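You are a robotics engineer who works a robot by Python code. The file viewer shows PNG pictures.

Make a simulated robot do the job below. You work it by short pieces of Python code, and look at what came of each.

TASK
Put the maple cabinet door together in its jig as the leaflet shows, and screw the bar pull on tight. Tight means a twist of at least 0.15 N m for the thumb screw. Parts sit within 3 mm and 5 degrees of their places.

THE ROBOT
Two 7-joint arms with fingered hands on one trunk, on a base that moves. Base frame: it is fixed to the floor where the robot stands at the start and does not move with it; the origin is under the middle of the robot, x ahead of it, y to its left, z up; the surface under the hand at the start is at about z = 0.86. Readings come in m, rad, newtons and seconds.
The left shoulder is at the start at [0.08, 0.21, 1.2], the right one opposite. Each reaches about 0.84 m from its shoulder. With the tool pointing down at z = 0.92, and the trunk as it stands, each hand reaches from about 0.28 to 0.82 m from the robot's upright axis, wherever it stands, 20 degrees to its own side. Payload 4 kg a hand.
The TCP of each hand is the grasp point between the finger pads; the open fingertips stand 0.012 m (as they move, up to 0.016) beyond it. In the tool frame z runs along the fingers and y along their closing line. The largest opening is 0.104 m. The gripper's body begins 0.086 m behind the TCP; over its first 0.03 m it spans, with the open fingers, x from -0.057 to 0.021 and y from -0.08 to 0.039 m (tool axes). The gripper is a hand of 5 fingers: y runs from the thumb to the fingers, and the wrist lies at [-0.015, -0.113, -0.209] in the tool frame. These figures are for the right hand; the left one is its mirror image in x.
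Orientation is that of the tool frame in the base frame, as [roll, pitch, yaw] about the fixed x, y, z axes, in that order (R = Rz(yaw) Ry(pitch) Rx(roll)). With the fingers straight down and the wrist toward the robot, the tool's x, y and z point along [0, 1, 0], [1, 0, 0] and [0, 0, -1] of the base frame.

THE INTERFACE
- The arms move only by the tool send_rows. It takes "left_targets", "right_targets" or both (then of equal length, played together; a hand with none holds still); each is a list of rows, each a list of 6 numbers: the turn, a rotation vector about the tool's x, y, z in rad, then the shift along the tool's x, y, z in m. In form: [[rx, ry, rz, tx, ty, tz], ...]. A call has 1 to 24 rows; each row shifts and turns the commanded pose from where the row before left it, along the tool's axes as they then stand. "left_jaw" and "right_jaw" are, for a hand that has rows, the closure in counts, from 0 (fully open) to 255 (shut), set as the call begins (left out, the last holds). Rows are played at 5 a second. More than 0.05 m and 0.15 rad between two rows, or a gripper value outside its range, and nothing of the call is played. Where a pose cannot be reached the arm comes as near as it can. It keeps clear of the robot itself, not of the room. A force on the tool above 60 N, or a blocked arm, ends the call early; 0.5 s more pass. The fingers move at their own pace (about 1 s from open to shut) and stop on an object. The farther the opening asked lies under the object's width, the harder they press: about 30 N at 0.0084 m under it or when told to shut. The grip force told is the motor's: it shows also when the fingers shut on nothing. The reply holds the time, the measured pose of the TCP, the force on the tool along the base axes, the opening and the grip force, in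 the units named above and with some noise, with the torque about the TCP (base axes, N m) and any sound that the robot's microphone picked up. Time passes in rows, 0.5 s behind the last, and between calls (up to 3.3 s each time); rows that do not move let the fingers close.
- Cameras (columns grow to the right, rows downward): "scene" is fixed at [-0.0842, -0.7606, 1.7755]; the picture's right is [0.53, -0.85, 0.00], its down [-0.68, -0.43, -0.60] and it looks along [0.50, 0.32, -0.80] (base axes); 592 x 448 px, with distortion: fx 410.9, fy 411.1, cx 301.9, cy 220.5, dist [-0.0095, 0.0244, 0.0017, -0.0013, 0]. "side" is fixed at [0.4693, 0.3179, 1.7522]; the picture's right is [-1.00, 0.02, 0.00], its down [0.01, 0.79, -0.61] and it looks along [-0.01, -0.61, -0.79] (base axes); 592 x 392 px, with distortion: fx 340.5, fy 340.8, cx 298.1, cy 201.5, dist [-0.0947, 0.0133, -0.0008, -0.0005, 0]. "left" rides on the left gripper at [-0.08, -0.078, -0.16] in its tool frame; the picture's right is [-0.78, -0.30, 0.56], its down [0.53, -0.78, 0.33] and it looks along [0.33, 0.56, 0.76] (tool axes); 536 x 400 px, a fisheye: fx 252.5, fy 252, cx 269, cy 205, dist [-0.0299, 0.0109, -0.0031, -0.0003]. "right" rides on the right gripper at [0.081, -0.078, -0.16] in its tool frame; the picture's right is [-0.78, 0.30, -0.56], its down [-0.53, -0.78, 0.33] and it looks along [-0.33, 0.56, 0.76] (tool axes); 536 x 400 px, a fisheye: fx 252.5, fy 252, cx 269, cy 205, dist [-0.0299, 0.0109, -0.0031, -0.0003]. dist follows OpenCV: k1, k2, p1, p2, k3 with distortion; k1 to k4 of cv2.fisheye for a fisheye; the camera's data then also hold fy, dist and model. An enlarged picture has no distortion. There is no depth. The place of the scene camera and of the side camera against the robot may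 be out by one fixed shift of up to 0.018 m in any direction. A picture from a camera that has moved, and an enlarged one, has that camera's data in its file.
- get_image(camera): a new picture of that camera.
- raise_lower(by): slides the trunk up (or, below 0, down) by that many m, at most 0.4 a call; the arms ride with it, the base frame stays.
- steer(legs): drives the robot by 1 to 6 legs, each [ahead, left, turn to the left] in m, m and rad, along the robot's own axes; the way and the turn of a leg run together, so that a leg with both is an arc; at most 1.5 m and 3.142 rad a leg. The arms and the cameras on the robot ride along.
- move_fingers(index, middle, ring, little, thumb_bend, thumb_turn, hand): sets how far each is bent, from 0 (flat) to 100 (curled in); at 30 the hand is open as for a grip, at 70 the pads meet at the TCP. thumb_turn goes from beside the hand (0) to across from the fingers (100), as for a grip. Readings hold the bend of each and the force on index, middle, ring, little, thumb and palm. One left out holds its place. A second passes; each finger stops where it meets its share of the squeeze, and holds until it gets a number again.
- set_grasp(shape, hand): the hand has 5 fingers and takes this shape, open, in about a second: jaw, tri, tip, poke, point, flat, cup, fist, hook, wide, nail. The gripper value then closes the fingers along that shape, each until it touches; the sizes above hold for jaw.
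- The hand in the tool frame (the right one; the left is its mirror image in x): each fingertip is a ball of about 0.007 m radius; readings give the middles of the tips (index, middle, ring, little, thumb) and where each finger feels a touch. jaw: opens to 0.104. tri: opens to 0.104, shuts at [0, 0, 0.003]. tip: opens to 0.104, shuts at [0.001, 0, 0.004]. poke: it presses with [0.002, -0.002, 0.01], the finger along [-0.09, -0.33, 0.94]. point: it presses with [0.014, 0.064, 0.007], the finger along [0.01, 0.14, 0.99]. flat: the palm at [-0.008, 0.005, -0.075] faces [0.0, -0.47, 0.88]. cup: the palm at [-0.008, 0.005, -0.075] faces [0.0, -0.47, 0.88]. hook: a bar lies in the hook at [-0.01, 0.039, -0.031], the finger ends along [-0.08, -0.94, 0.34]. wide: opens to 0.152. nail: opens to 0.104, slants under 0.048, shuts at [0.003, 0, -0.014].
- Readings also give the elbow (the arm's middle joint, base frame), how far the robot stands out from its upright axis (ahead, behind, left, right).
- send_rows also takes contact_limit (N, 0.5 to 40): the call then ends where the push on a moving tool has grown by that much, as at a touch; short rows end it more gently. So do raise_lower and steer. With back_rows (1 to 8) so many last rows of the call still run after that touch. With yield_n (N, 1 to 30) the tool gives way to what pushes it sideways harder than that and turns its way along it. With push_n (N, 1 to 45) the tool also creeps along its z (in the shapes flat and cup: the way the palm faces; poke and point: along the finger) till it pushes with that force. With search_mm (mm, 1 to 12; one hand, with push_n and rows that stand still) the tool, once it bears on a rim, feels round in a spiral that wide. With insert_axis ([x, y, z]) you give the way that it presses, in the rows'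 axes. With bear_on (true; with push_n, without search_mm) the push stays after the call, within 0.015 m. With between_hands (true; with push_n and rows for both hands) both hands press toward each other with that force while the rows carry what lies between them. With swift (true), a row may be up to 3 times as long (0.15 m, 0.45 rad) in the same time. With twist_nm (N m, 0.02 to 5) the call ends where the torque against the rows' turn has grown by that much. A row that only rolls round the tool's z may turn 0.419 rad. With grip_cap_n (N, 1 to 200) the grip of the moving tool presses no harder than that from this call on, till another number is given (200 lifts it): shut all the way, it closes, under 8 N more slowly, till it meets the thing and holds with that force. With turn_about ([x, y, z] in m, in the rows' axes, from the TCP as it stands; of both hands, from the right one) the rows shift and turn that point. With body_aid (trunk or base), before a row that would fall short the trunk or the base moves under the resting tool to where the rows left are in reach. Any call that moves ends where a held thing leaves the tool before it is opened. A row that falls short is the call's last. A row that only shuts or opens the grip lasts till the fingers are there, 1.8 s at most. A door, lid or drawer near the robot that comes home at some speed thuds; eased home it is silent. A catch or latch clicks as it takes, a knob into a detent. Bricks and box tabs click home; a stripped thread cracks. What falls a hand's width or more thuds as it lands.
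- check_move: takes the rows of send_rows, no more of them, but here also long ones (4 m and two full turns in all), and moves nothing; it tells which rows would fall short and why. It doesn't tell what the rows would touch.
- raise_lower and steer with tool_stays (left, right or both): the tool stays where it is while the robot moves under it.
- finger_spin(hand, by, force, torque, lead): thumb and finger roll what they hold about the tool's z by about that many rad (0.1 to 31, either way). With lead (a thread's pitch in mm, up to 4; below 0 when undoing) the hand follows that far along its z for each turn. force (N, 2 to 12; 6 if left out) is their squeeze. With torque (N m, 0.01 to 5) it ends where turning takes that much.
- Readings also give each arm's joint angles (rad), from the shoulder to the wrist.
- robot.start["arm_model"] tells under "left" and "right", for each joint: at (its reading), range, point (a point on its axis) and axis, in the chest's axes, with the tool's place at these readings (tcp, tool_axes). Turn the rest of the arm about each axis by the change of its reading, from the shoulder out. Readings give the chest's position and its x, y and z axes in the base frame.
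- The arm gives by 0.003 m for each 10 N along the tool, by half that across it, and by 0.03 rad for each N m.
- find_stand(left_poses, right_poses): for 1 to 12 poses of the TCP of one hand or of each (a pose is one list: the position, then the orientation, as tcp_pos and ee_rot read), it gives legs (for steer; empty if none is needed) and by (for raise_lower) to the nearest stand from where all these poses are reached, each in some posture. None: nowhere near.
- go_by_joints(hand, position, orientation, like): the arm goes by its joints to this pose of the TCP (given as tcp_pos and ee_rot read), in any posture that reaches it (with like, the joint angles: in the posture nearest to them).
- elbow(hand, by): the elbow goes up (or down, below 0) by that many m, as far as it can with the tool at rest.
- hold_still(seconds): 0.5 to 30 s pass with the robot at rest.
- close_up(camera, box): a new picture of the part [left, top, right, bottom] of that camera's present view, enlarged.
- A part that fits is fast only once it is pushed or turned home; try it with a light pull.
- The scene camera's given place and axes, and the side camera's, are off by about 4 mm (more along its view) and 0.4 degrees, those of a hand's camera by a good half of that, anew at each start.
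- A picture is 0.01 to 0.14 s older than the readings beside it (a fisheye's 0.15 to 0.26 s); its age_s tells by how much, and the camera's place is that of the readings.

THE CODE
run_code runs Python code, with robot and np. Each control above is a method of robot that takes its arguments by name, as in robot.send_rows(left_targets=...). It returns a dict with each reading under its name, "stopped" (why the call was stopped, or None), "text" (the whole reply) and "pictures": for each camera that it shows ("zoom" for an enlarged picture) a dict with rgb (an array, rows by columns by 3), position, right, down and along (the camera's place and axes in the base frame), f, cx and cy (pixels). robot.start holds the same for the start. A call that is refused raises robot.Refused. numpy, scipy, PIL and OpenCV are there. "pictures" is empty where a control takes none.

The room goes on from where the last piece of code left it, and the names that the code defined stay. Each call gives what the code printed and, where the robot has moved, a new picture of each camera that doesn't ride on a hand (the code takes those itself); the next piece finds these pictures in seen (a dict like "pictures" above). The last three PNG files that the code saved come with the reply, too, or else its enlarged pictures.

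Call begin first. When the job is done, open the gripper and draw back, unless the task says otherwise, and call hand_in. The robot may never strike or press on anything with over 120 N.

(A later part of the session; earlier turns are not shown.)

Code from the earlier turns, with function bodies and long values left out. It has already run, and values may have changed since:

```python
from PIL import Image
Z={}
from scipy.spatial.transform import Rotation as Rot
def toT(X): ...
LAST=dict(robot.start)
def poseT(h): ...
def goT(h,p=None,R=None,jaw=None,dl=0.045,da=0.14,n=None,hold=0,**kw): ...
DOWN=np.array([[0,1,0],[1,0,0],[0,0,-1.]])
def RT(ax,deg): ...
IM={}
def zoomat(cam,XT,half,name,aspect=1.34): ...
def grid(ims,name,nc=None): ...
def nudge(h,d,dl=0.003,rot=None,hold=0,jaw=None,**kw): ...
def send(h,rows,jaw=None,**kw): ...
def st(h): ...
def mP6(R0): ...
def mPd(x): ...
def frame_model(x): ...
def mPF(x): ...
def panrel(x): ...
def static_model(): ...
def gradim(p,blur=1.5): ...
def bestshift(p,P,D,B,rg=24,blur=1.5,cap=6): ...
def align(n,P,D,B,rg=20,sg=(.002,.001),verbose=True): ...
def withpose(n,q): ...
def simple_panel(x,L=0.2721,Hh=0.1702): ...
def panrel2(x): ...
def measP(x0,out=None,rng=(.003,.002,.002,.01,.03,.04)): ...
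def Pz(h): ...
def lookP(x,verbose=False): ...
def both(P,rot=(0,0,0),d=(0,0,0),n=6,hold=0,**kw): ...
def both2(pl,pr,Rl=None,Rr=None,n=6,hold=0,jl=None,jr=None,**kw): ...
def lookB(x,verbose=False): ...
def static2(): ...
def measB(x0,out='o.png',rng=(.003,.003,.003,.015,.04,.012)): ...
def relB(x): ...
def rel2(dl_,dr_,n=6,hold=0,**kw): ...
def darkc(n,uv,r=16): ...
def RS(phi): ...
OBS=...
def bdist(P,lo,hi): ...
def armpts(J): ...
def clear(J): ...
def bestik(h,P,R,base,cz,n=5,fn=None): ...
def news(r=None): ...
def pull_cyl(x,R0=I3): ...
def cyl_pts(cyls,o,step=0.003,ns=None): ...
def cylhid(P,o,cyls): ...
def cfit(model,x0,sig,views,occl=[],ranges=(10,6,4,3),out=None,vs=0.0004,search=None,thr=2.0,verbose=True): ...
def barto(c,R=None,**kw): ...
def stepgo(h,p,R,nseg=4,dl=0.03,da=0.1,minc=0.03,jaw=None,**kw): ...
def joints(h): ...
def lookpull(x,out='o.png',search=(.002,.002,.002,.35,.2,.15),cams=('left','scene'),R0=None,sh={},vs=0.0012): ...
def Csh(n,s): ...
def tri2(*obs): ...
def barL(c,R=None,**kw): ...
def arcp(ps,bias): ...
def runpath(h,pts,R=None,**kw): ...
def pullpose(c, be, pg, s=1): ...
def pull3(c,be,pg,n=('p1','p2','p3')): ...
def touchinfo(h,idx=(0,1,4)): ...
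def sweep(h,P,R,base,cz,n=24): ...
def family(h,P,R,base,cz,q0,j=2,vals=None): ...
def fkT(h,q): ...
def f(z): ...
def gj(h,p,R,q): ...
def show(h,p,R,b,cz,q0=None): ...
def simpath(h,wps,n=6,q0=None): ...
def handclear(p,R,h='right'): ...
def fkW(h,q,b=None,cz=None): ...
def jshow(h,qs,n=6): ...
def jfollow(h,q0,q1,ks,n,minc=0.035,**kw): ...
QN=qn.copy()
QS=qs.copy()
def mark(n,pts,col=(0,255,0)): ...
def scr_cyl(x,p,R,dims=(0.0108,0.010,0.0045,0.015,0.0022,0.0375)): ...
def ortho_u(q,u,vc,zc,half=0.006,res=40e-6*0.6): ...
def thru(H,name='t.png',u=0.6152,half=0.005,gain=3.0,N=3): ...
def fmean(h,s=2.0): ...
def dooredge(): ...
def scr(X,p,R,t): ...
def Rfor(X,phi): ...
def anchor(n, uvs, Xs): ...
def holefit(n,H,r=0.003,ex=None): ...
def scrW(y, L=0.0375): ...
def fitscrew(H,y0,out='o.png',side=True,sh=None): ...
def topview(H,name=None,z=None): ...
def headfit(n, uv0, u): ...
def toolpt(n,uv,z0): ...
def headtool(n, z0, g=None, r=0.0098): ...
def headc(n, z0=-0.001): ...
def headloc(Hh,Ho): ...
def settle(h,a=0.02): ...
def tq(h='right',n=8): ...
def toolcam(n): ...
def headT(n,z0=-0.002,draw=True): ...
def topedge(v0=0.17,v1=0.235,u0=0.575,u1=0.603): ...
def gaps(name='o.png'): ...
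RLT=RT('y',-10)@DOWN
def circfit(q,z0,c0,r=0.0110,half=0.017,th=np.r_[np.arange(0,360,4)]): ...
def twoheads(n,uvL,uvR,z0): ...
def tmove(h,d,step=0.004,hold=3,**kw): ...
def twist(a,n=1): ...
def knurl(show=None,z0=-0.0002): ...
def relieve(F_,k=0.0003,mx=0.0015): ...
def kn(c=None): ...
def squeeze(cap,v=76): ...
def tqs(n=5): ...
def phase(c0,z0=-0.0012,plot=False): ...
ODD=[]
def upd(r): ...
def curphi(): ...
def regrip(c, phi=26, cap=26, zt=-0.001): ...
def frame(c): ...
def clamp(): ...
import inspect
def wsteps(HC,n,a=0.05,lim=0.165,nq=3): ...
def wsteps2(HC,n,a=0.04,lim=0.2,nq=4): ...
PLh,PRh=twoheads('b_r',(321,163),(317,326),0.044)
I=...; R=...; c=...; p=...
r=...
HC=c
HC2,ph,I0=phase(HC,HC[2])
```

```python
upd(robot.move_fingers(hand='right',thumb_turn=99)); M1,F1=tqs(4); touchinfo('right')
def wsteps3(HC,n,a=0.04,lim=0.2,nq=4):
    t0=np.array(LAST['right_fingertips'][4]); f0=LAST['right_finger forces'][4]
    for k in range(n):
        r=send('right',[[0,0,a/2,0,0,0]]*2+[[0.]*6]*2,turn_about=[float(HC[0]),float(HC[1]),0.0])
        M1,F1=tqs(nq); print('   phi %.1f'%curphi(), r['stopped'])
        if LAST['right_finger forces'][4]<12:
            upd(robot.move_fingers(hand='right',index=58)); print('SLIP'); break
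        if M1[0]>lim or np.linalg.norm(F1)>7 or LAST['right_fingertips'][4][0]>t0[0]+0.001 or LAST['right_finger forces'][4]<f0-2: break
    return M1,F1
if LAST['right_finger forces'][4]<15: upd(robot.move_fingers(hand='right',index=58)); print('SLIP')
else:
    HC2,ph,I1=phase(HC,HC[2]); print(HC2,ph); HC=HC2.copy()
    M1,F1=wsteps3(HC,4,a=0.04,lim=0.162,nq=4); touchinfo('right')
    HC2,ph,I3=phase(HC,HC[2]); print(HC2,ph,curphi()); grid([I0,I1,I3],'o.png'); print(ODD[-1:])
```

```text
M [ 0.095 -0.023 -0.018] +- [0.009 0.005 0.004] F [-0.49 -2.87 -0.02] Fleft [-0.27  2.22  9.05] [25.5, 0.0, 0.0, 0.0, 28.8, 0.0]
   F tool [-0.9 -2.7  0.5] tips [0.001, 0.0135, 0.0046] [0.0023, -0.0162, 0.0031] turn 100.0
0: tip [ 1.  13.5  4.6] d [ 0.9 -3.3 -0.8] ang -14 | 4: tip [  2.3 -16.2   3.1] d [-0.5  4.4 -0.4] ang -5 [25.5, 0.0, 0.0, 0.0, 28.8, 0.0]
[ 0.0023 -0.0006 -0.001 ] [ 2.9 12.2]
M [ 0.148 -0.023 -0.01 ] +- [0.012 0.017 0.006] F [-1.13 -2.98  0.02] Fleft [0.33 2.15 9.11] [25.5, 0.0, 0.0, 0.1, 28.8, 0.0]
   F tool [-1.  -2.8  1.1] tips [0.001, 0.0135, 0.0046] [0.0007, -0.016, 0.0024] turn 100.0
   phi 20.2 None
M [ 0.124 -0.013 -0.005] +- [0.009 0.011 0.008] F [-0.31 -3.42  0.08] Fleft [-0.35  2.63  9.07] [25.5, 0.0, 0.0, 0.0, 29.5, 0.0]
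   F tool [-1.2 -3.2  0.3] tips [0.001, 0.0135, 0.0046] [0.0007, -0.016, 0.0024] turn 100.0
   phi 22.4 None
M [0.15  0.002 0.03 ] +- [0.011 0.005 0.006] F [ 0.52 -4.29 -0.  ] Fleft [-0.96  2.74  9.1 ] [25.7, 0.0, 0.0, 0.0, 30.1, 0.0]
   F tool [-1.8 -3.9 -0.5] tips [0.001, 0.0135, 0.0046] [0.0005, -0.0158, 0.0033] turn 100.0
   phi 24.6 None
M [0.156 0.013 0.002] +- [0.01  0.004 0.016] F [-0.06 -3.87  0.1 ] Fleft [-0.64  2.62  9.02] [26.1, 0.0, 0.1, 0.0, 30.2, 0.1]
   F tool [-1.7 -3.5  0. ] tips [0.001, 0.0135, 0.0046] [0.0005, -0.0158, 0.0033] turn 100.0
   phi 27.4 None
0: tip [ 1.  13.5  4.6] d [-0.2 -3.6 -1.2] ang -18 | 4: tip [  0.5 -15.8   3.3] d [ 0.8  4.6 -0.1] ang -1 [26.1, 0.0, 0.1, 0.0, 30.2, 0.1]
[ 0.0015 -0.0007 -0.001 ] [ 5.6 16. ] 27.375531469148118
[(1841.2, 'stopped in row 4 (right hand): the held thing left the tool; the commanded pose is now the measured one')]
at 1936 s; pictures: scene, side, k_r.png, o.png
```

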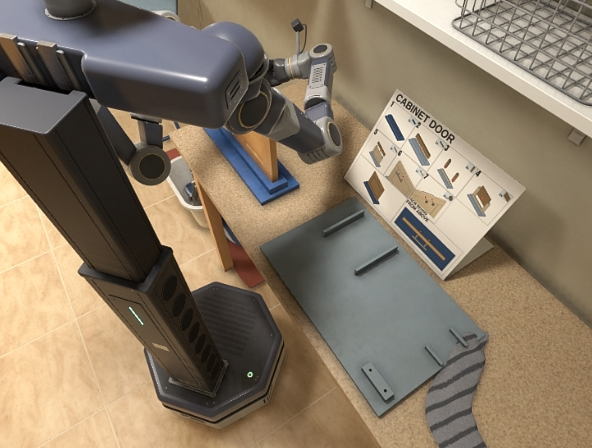

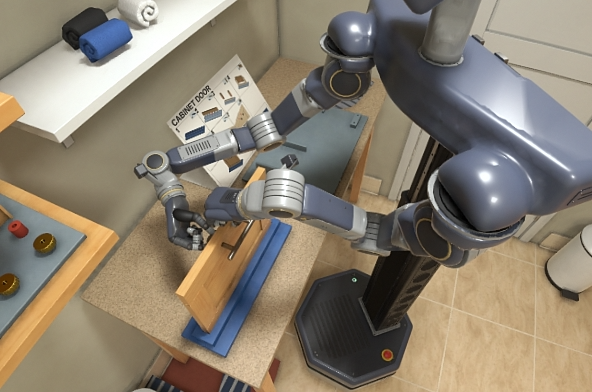

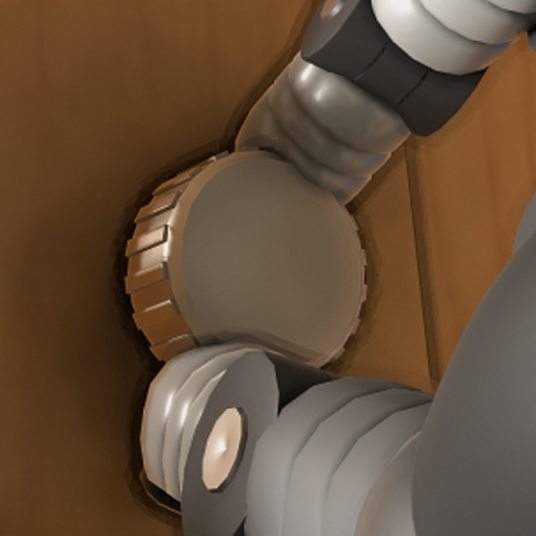

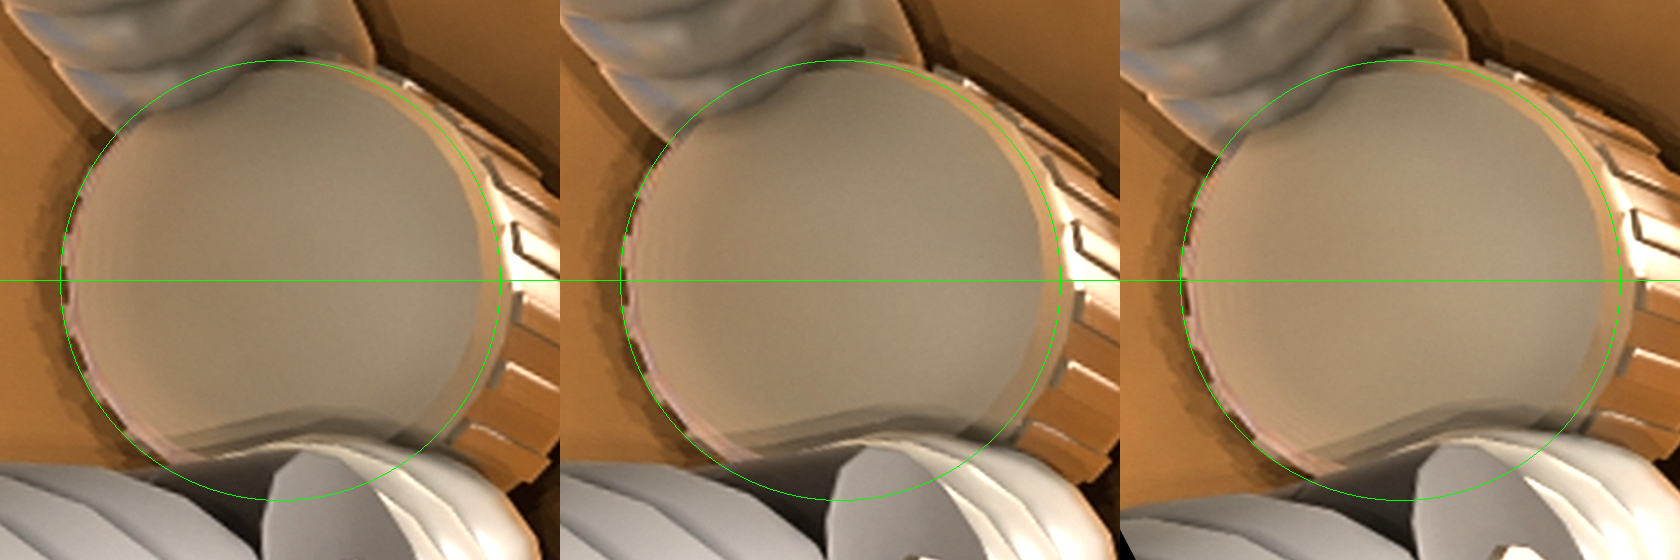

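```python
HC=HC2.copy()
M1,F1=wsteps3(HC,4,a=0.04,lim=0.172,nq=5); touchinfo('right')
HC2,ph,I4=phase(HC,HC[2]); print(HC2,ph,curphi()); grid([I0,I3,I4],'o.png'); print(ODD[-1:])
```

```text
M [ 0.148 -0.003 -0.002] +- [0.007 0.006 0.002] F [ 0.37 -2.28 -0.09] Fleft [-1.07  2.31  9.15] [27.2, 0.0, 0.0, 0.0, 29.9, 0.1]
   F tool [-1.2 -1.9 -0.4] tips [0.001, 0.0135, 0.0046] [-0.0016, -0.016, 0.0034] turn 100.0
   phi 29.8 None
M [ 0.173 -0.023 -0.014] +- [0.008 0.004 0.007] F [-0.43 -2.45 -0.15] Fleft [-0.31  2.22  8.92] [27.3, 0.1, 0.0, 0.1, 30.2, 0.0]
   F tool [-1.4 -2.   0.4] tips [0.001, 0.0135, 0.0046] [-0.0022, -0.0161, 0.0032] turn 100.0
   phi 31.7 None
0: tip [ 1.  13.5  4.6] d [-0.2 -3.2 -0.9] ang -16 | 4: tip [ -2.2 -16.1   3.2] d [ 2.   3.9 -0.2] ang -3 [27.3, 0.1, 0.0, 0.1, 30.2, 0.0]
[ 0.001  -0.0007 -0.001 ] [ 6.2 16.2] 31.730310484130456
[(1841.2, 'stopped in row 4 (right hand): the held thing left the tool; the commanded pose is now the measured one')]
at 1943 s; pictures: scene, side, k_r.png, o.png
```

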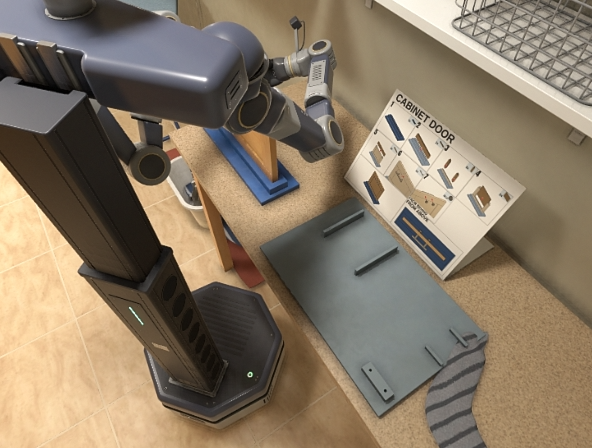

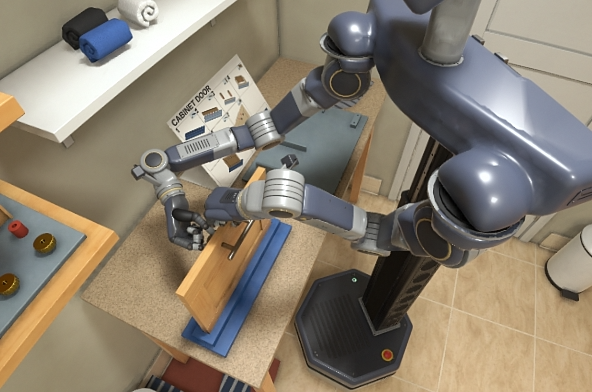

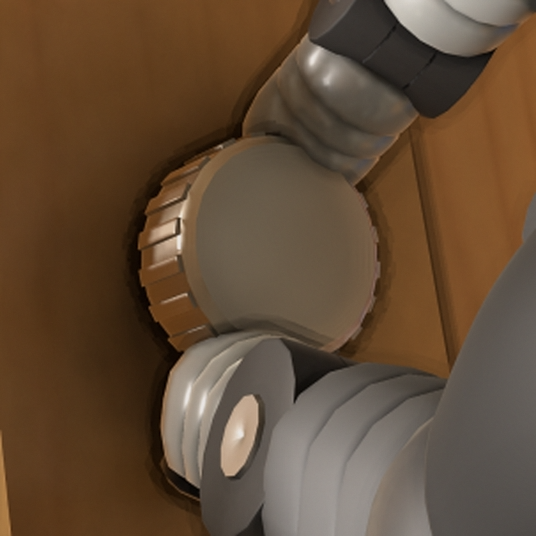

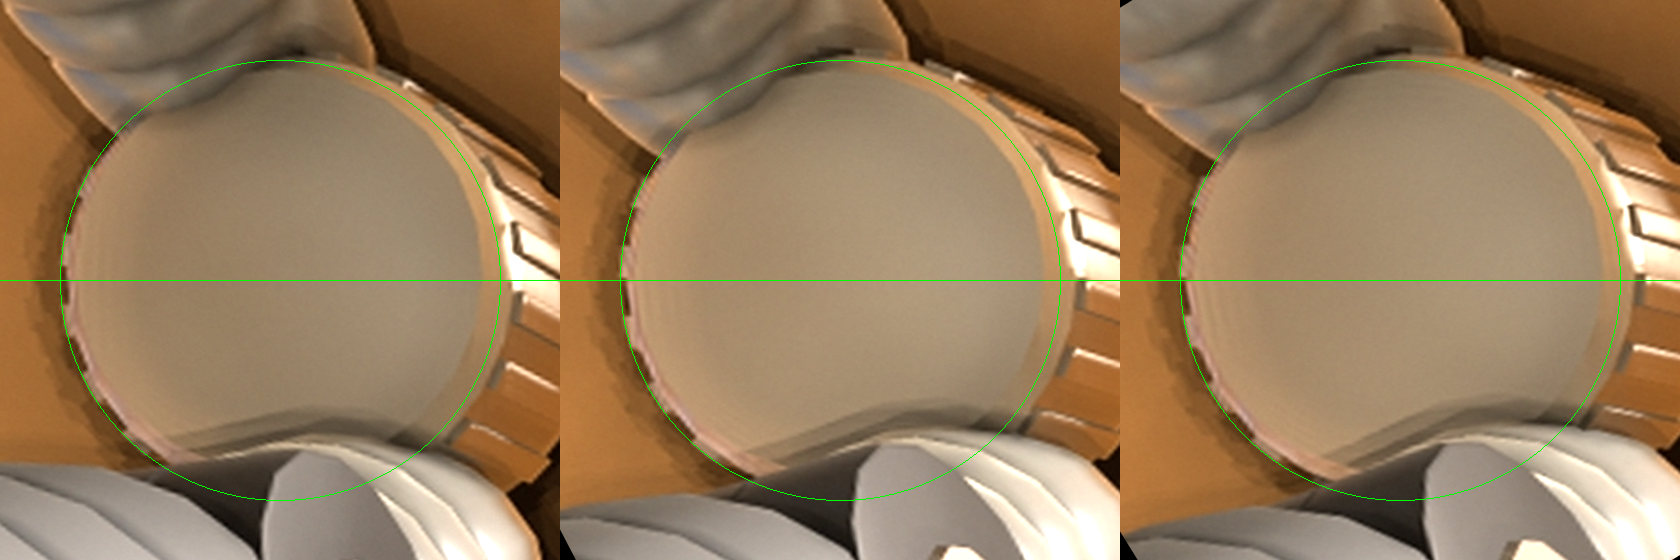

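```python
upd(robot.move_fingers(hand='right',thumb_turn=98.6)); M1,F1=tqs(6); touchinfo('right')
if LAST['right_finger forces'][4]<15: upd(robot.move_fingers(hand='right',index=58)); print('SLIP')
HC2,ph,I5=phase(HC,HC[2]); print(HC2,ph,curphi()); grid([I0,I4,I5],'o.png'); print(ODD[-1:])
```

```text
M [-0.032 -0.005 -0.003] +- [0.006 0.007 0.005] F [-2.57 10.72 -7.61] Fleft [ 0.81 -4.95  9.98] [13.5, 0.0, 0.0, 0.0, 0.1, 0.1]
   F tool [-0.7 13.1  2.7] tips [0.002, 0.0035, 0.0011] [0.0151, 0.0187, -0.0152] turn 100.0
0: tip [2.  3.5 1.1] d [ 0.5 -3.  -1.5] ang -27 [13.5, 0.0, 0.0, 0.0, 0.1, 0.1]
SLIP
[ 0.0003 -0.0017 -0.001 ] [ 3.1 13.6] 31.902096605992156
[(1841.2, 'stopped in row 4 (right hand): the held thing left the tool; the commanded pose is now the measured one')]
at 1948 s; pictures: scene, side, k_r.png, o.png
```

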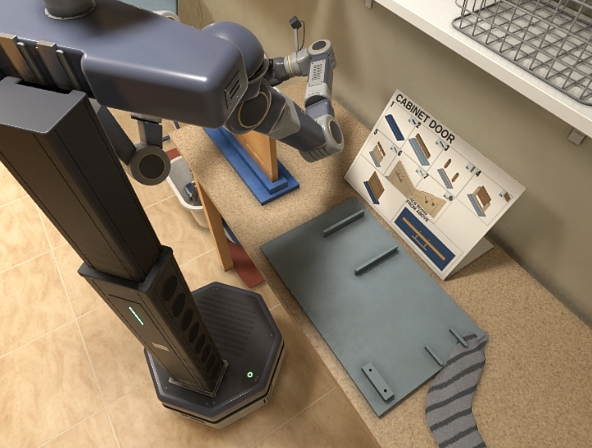

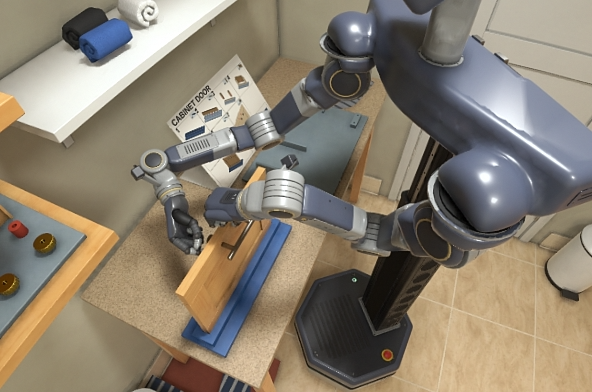

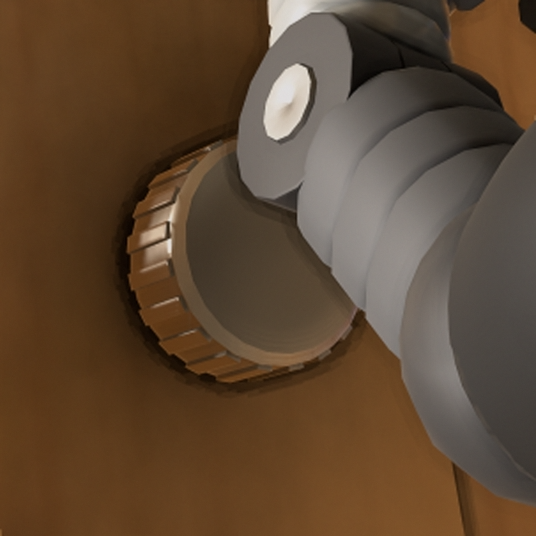

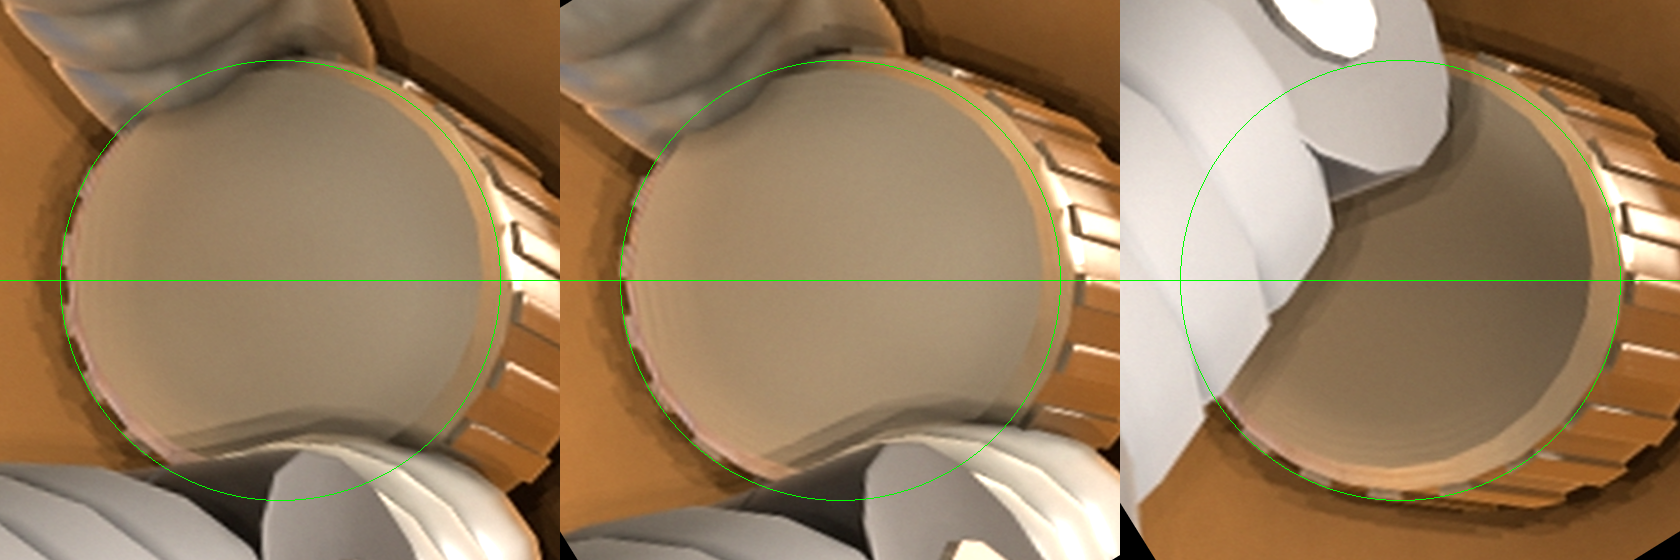

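```python
r=tmove('right',(0,0,-0.020),step=0.004); print(r['stopped'])
r=send('right',[[0.]*6]*6,jaw=182,grip_cap_n=8)
r=tmove('right',(0,0,-0.028),step=0.006); print(r['stopped'])
print(fmean('left',1)); st('right'); st('left'); print(ODD[-2:])
print(topedge(0.25,0.31))
p,R=poseT('right'); zoomat('right',p+R@[0,-0.02,0.046],110,'b_r',1.0)
```

```text
None
None
(array([-0.93,  2.28,  7.59]), array([ 0.04, -0.01,  0.13]))
R [0.6762 0.194  1.1158] y [ 0.001  0.849 -0.528] z [-1.     0.001 -0.   ] F [0.2 0.1 0.5] M [0.   0.04 0.03] op 0.0299 g 0.1 [0.1, 0.0, 0.1, 0.0, 0.0, 0.0] 
L [0.603  0.1431 1.1359] y [ 0.984 -0.013  0.179] z [ 0.178 -0.014 -0.984] F [-1.   2.5  7.1] M [0.03 0.08 0.  ] op 0.014 g 23.3 [11.0, 12.2, 0.0, 0.1, 23.8, 0.0] 
[(1640.9, 'stopped: the twist at the wrist rose to the torque asked for'), (1841.2, 'stopped in row 4 (right hand): the held thing left the tool; the commanded pose is now the measured one')]
0.59665
at 1954 s; pictures: scene, side, e_d.png, b_r.png
```

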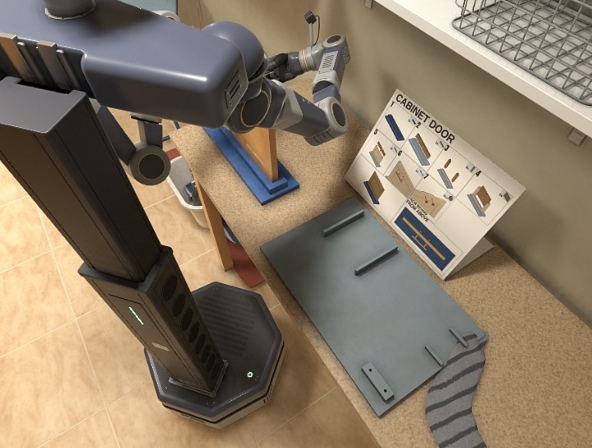

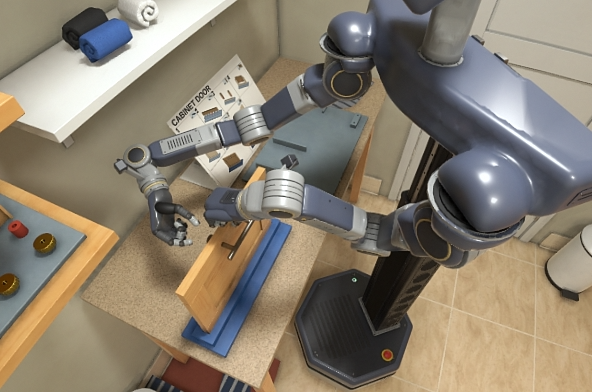

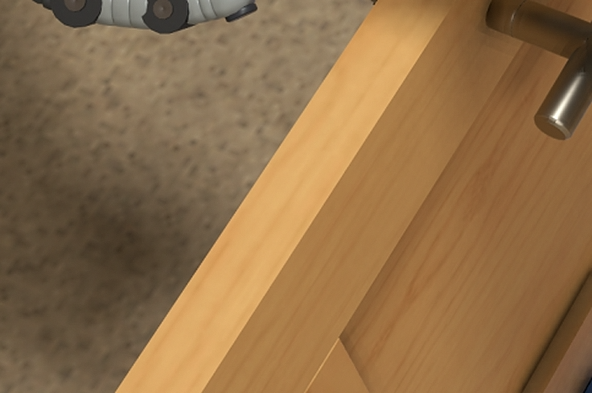

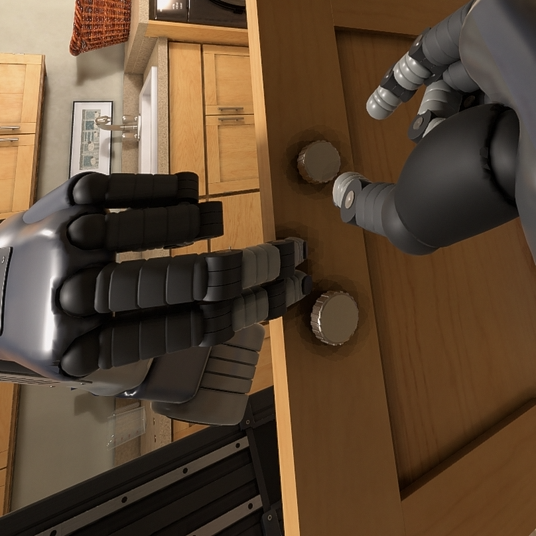

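```python
nudge('left',(-0.0005,0.0012,0),dl=0.001,hold=2); print(fmean('left',1))
nudge('left',(0,0,0.003),dl=0.001,hold=2); print(fmean('left',1))
r=send('left',[[0.]*6]*6,jaw=180); print(fmean('left',1),topedge(0.25,0.31))
r=nudge('left',(0,0,0.05),dl=0.008,hold=2,contact_limit=3); print(r['stopped']); st('left'); print(topedge(0.25,0.31))
print(QN,QS,fkT('right',QS)[:2],fkT('right',QN)[:2]); print(OBS)
```

```text
(array([-0.36,  1.64,  7.86]), array([-0.05, -0.31, -0.09]))
(array([-0.6 , -0.38,  2.19]), array([-0.09, -0.19,  0.12]))
(array([-0.16,  0.31,  0.01]), array([-0.21,  0.13,  0.2 ])) 0.5967
None
L [0.6043 0.1452 1.1854] y [ 0.984 -0.014  0.176] z [ 0.175 -0.014 -0.984] F [-0.6 -0.4  0.1] M [ 0.01  0.04 -0.01] op 0.0319 g 0.1 [0.0, 0.0, 0.0, 0.0, 0.0, 0.0] 
0.5967
[ 1.656  0.157  0.087  2.056  0.684 -1.981 -1.037] [ 0.8605  1.0396 -1.2531  1.0857  2.2241 -1.7169  0.3899] (array([0.68  , 0.1   , 1.1692]), array([[-0.    ,  0.0001, -1.    ],
       [ 0.5   ,  0.866 ,  0.0001],
       [ 0.866 , -0.5   , -0.    ]])) (array([ 0.684 , -0.3474,  1.0442]), array([[-0.346 ,  0.9382,  0.0004],
       [ 0.9382,  0.346 , -0.0001],
       [-0.0002,  0.0003, -1.    ]]))
{'door': ([0.596, -0.023, 0.86], [0.615, 0.336, 1.1414]), 'shelf': ([0.78, -1.2, 1.385], [1.04, 0.27, 1.6]), 'wall': ([1.04, -2, 0], [2, 2, 3]), 'table': ([0.43, -1.2, 0.8], [1.0, 0.41, 0.875]), 'wsh': ([0.67, 0.32, 1.23], [1.04, 1.2, 1.9]), 'leaf0': ([np.float64(0.8), -0.52, 0.86], [1.03, -0.097, np.float64(0.9053333333333333)]), 'brk0': ([np.float64(0.82), 0.135, np.float64(1.3575)], [1.04, 0.168, 1.41]), 'leaf1': ([np.float64(0.8263333333333334), -0.52, 0.86], [1.03, -0.097, np.float64(0.9486666666666667)]), 'brk1': ([np.float64(0.855), 0.135, np.float64(1.33)], [1.04, 0.168, 1.41]), 'leaf2': ([np.float64(0.8526666666666667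), -0.52, 0.86], [1.03, -0.097, np.float64(0.992)]), 'brk2': ([np.float64(0.8899999999999999), 0.135, np.float64(1.3025)], [1.04, 0.168, 1.41]), 'leaf3': ([np.float64(0.879), -0.52, 0.86], [1.03, -0.097, np.float64(1.0353333333333334)]), 'brk3': ([np.float64(0.9249999999999999), 0.135, np.float64(1.275)], [1.04, 0.168, 1.41]), 'leaf4': ([np.float64(0.9053333333333333), -0.52, 0.86], [1.03, -0.097, np.float64(1.0786666666666667)]), 'brk4': ([np.float64(0.96), 0.135, np.float64(1.2475)], [1.04, 0.168, 1.41]), 'leaf5': ([np.float64(0.9316666666666666), -0.52, 0.86], [1.03, -0.097, np.float64(1.1219999999999999)]), 'brk5': ([np.float64(0.9949999999999999), 0.135, np.float64(1.22)], [1.04, 0.168, 1.41])}
at 1964 s; pictures: scene, side, e_d.png
```

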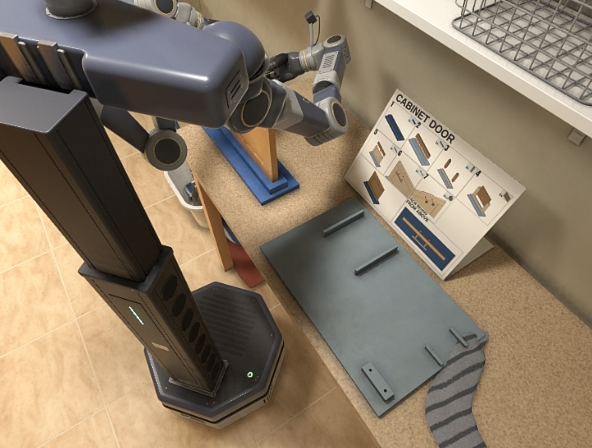

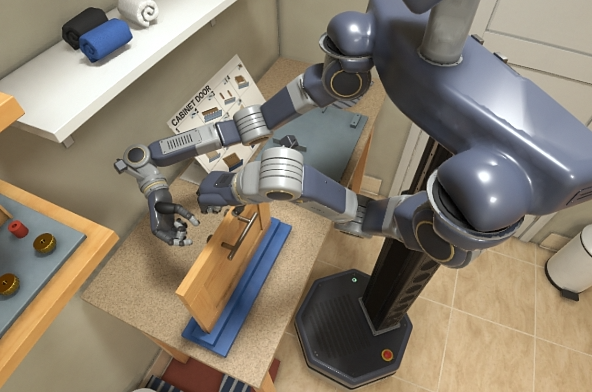

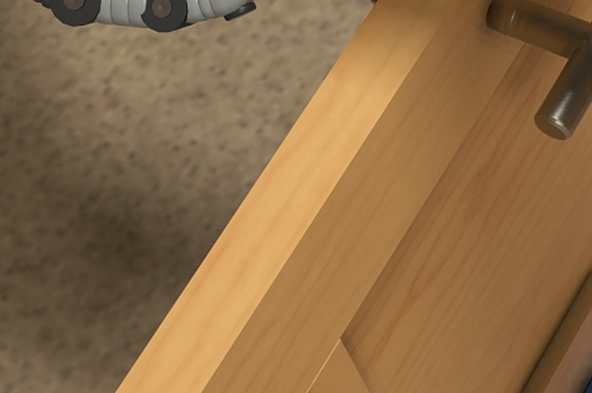

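```python
zoomat('right',(0.615,0.305,1.10),40,'c1',1.0); zoomat('right',(0.615,0.005,1.10),50,'c2',1.0); zoomat('right',(0.615,0.305,0.93),40,'c3',1.0)
Image.fromarray(np.asarray(IM['c1']['rgb'])).save('full.png')
def br(n,g=1.8): return Image.fromarray(np.clip(np.asarray(Z[n]['rgb']).astype(float)*g,0,255).astype(np.uint8))
grid([br('c1'),br('c2'),br('c3')],'o.png')
```

```text
at 1964 s; pictures: c3.png, full.png, o.png
```

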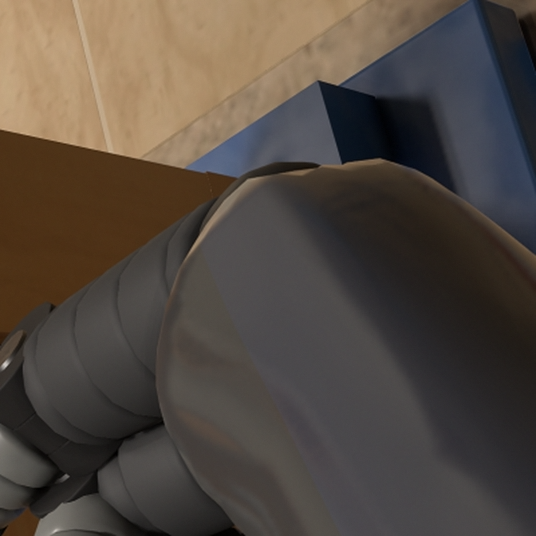

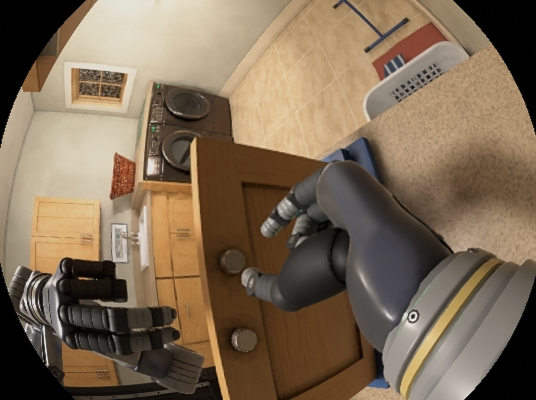

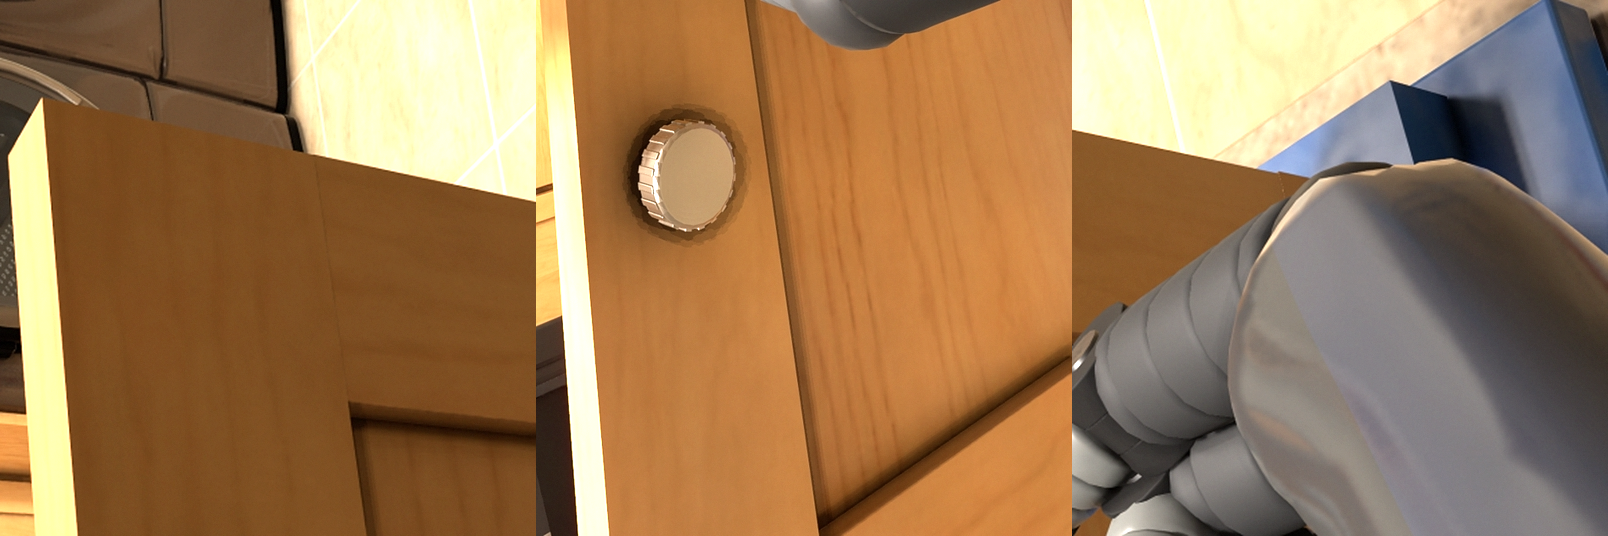

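```python
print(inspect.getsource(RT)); print(RLT)
p,R=poseT('left')
r=goT('left',p+[0,0,0.01],None,dl=0.02); 
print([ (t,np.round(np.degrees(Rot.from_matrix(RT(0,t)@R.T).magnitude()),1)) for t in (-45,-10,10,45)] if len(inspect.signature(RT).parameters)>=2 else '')
print(LAST['left_joint angles'])
```

```text
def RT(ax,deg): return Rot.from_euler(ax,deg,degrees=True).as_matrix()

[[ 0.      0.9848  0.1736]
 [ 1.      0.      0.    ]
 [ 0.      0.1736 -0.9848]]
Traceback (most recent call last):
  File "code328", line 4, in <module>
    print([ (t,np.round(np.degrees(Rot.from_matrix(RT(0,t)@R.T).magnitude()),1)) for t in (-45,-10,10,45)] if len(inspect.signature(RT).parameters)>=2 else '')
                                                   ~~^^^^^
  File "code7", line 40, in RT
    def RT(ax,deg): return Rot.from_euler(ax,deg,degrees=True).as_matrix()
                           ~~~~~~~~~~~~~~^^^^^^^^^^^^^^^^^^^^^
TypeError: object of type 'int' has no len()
at 1964 s; pictures: scene, side
```

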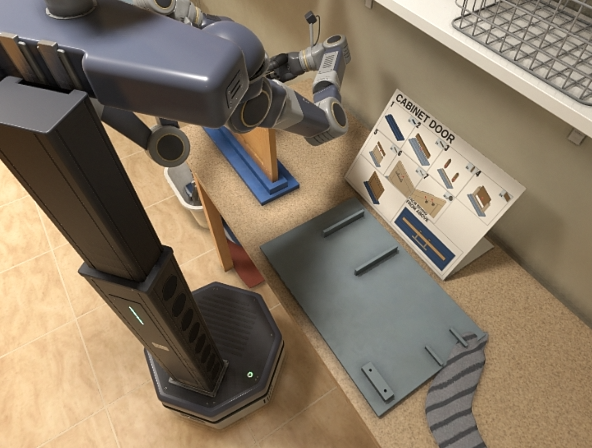

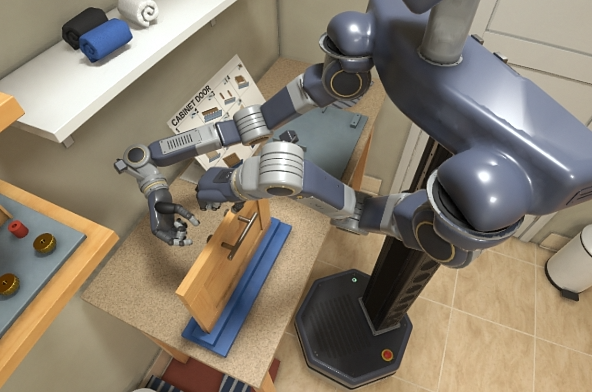

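```python
print(np.abs(RT('y',-10)@DOWN-RLT).max())
r=goT('left',(0.53,0.152,1.195),RT('y',-45)@DOWN,dl=0.015,da=0.07,hold=2); print(r['stopped']); st('left'); print(LAST['left_joint angles'],toT(LAST['left_elbow']))
print(topedge(0.25,0.31))
gaps('o.png'); Image.fromarray(np.asarray(IM['b_l1']['rgb'])).save('full.png')
```

```text
0.0
None
L [0.5303 0.1498 1.1953] y [0.708 0.    0.707] z [ 0.707  0.003 -0.708] F [-0.4  0.1  0.7] M [-0.03  0.02 -0.01] op 0.0319 g 0.0 [0.0, 0.1, 0.0, 0.1, 0.0, 0.0] 
[-1.431, -0.501, 0.74, 2.498, -0.01, -0.691, 0.339] [0.0559 0.2312 1.104 ]
0.5967
at 1967 s; pictures: scene, side, b_l3.png, o.png, full.png
```

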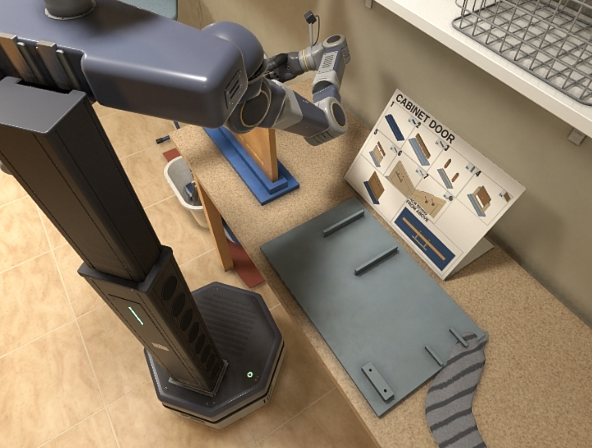

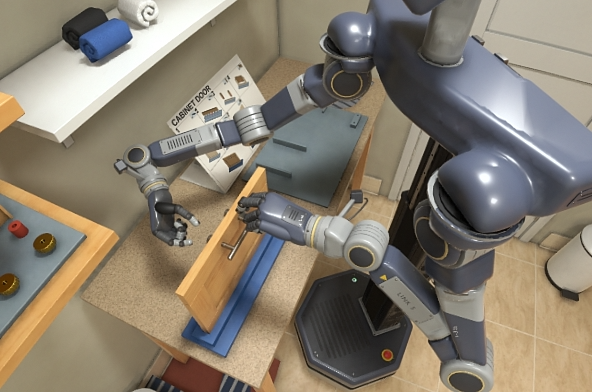

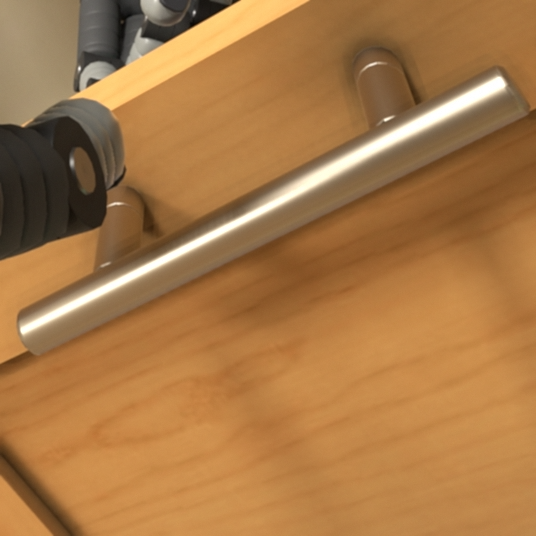

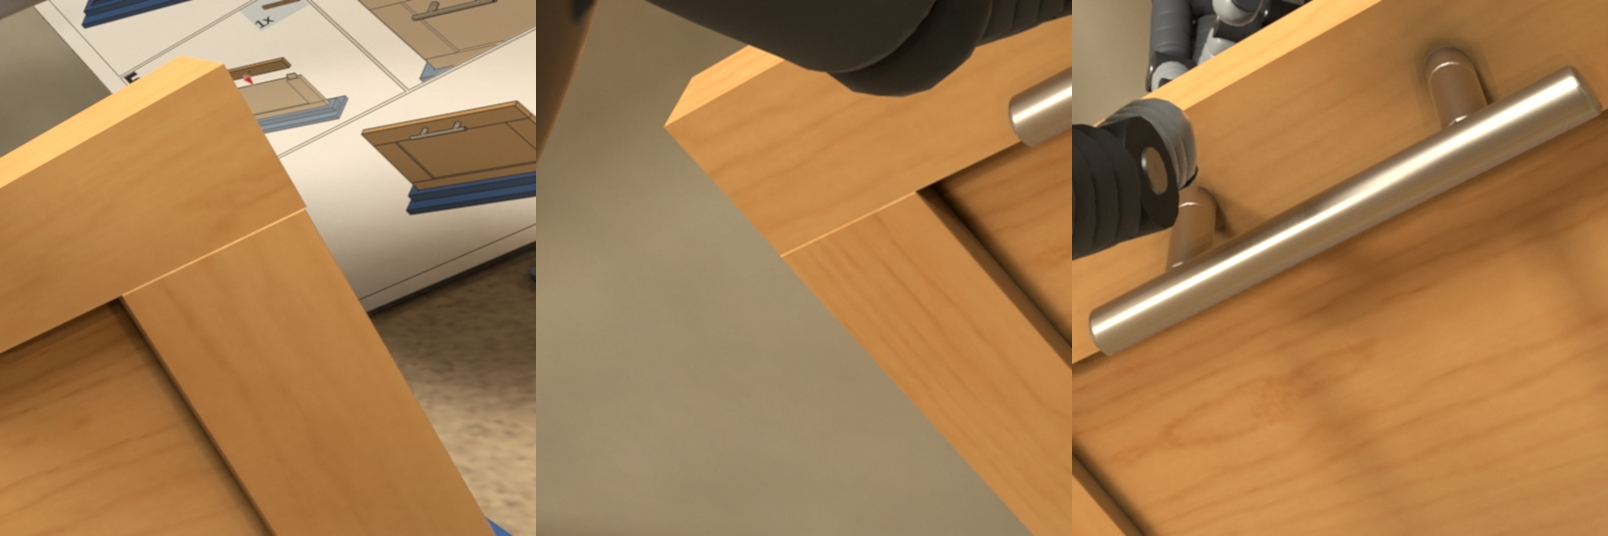

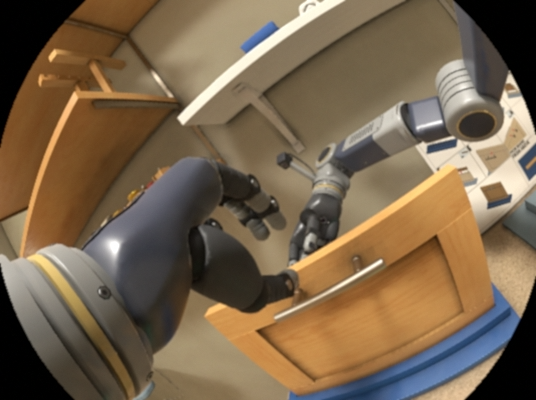

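```python
zoomat('left',(0.596,0.005,0.93),35,'c1',1.0); zoomat('left',(0.596,0.305,0.93),30,'c2',1.0)
pS,RS_,_=fkT('right',QS)
ok=stepgo('right',pS,RS_,nseg=4,dl=0.012,da=0.05,minc=0.02); print(ok,LAST['right_joint angles'])
upd(robot.hold_still(seconds=0.6)); print(topedge(0.25,0.31))
zoomat('right',(0.615,0.005,0.93),40,'c3',1.0); zoomat('right',(0.615,0.005,1.10),50,'c4',1.0)
Image.fromarray(np.asarray(IM['c3']['rgb'])).save('full.png')
grid([br('c1',1.1),br('c2',1.1)],'o1.png'); grid([br('c3'),br('c4')],'o2.png')
```

```text
r tcp [0.678 0.172 1.13 ] elbow [ 0.677 -0.153  1.161] wrist [0.882 0.066 1.181] clear 0.069 door
r tcp [0.677 0.147 1.142] elbow [ 0.672 -0.169  1.154] wrist [0.882 0.043 1.19 ] clear 0.079 door
r tcp [0.678 0.122 1.158] elbow [ 0.67  -0.189  1.151] wrist [0.883 0.016 1.205] clear 0.084 leaf5
r tcp [0.681 0.102 1.17 ] elbow [ 0.669 -0.204  1.152] wrist [ 0.885 -0.005  1.217] clear 0.078 leaf5
True [0.738, 0.855, -0.836, 1.11, 1.901, -1.894, 0.508]
0.5967
at 1972 s; pictures: scene, side, full.png, o1.png, o2.png
```

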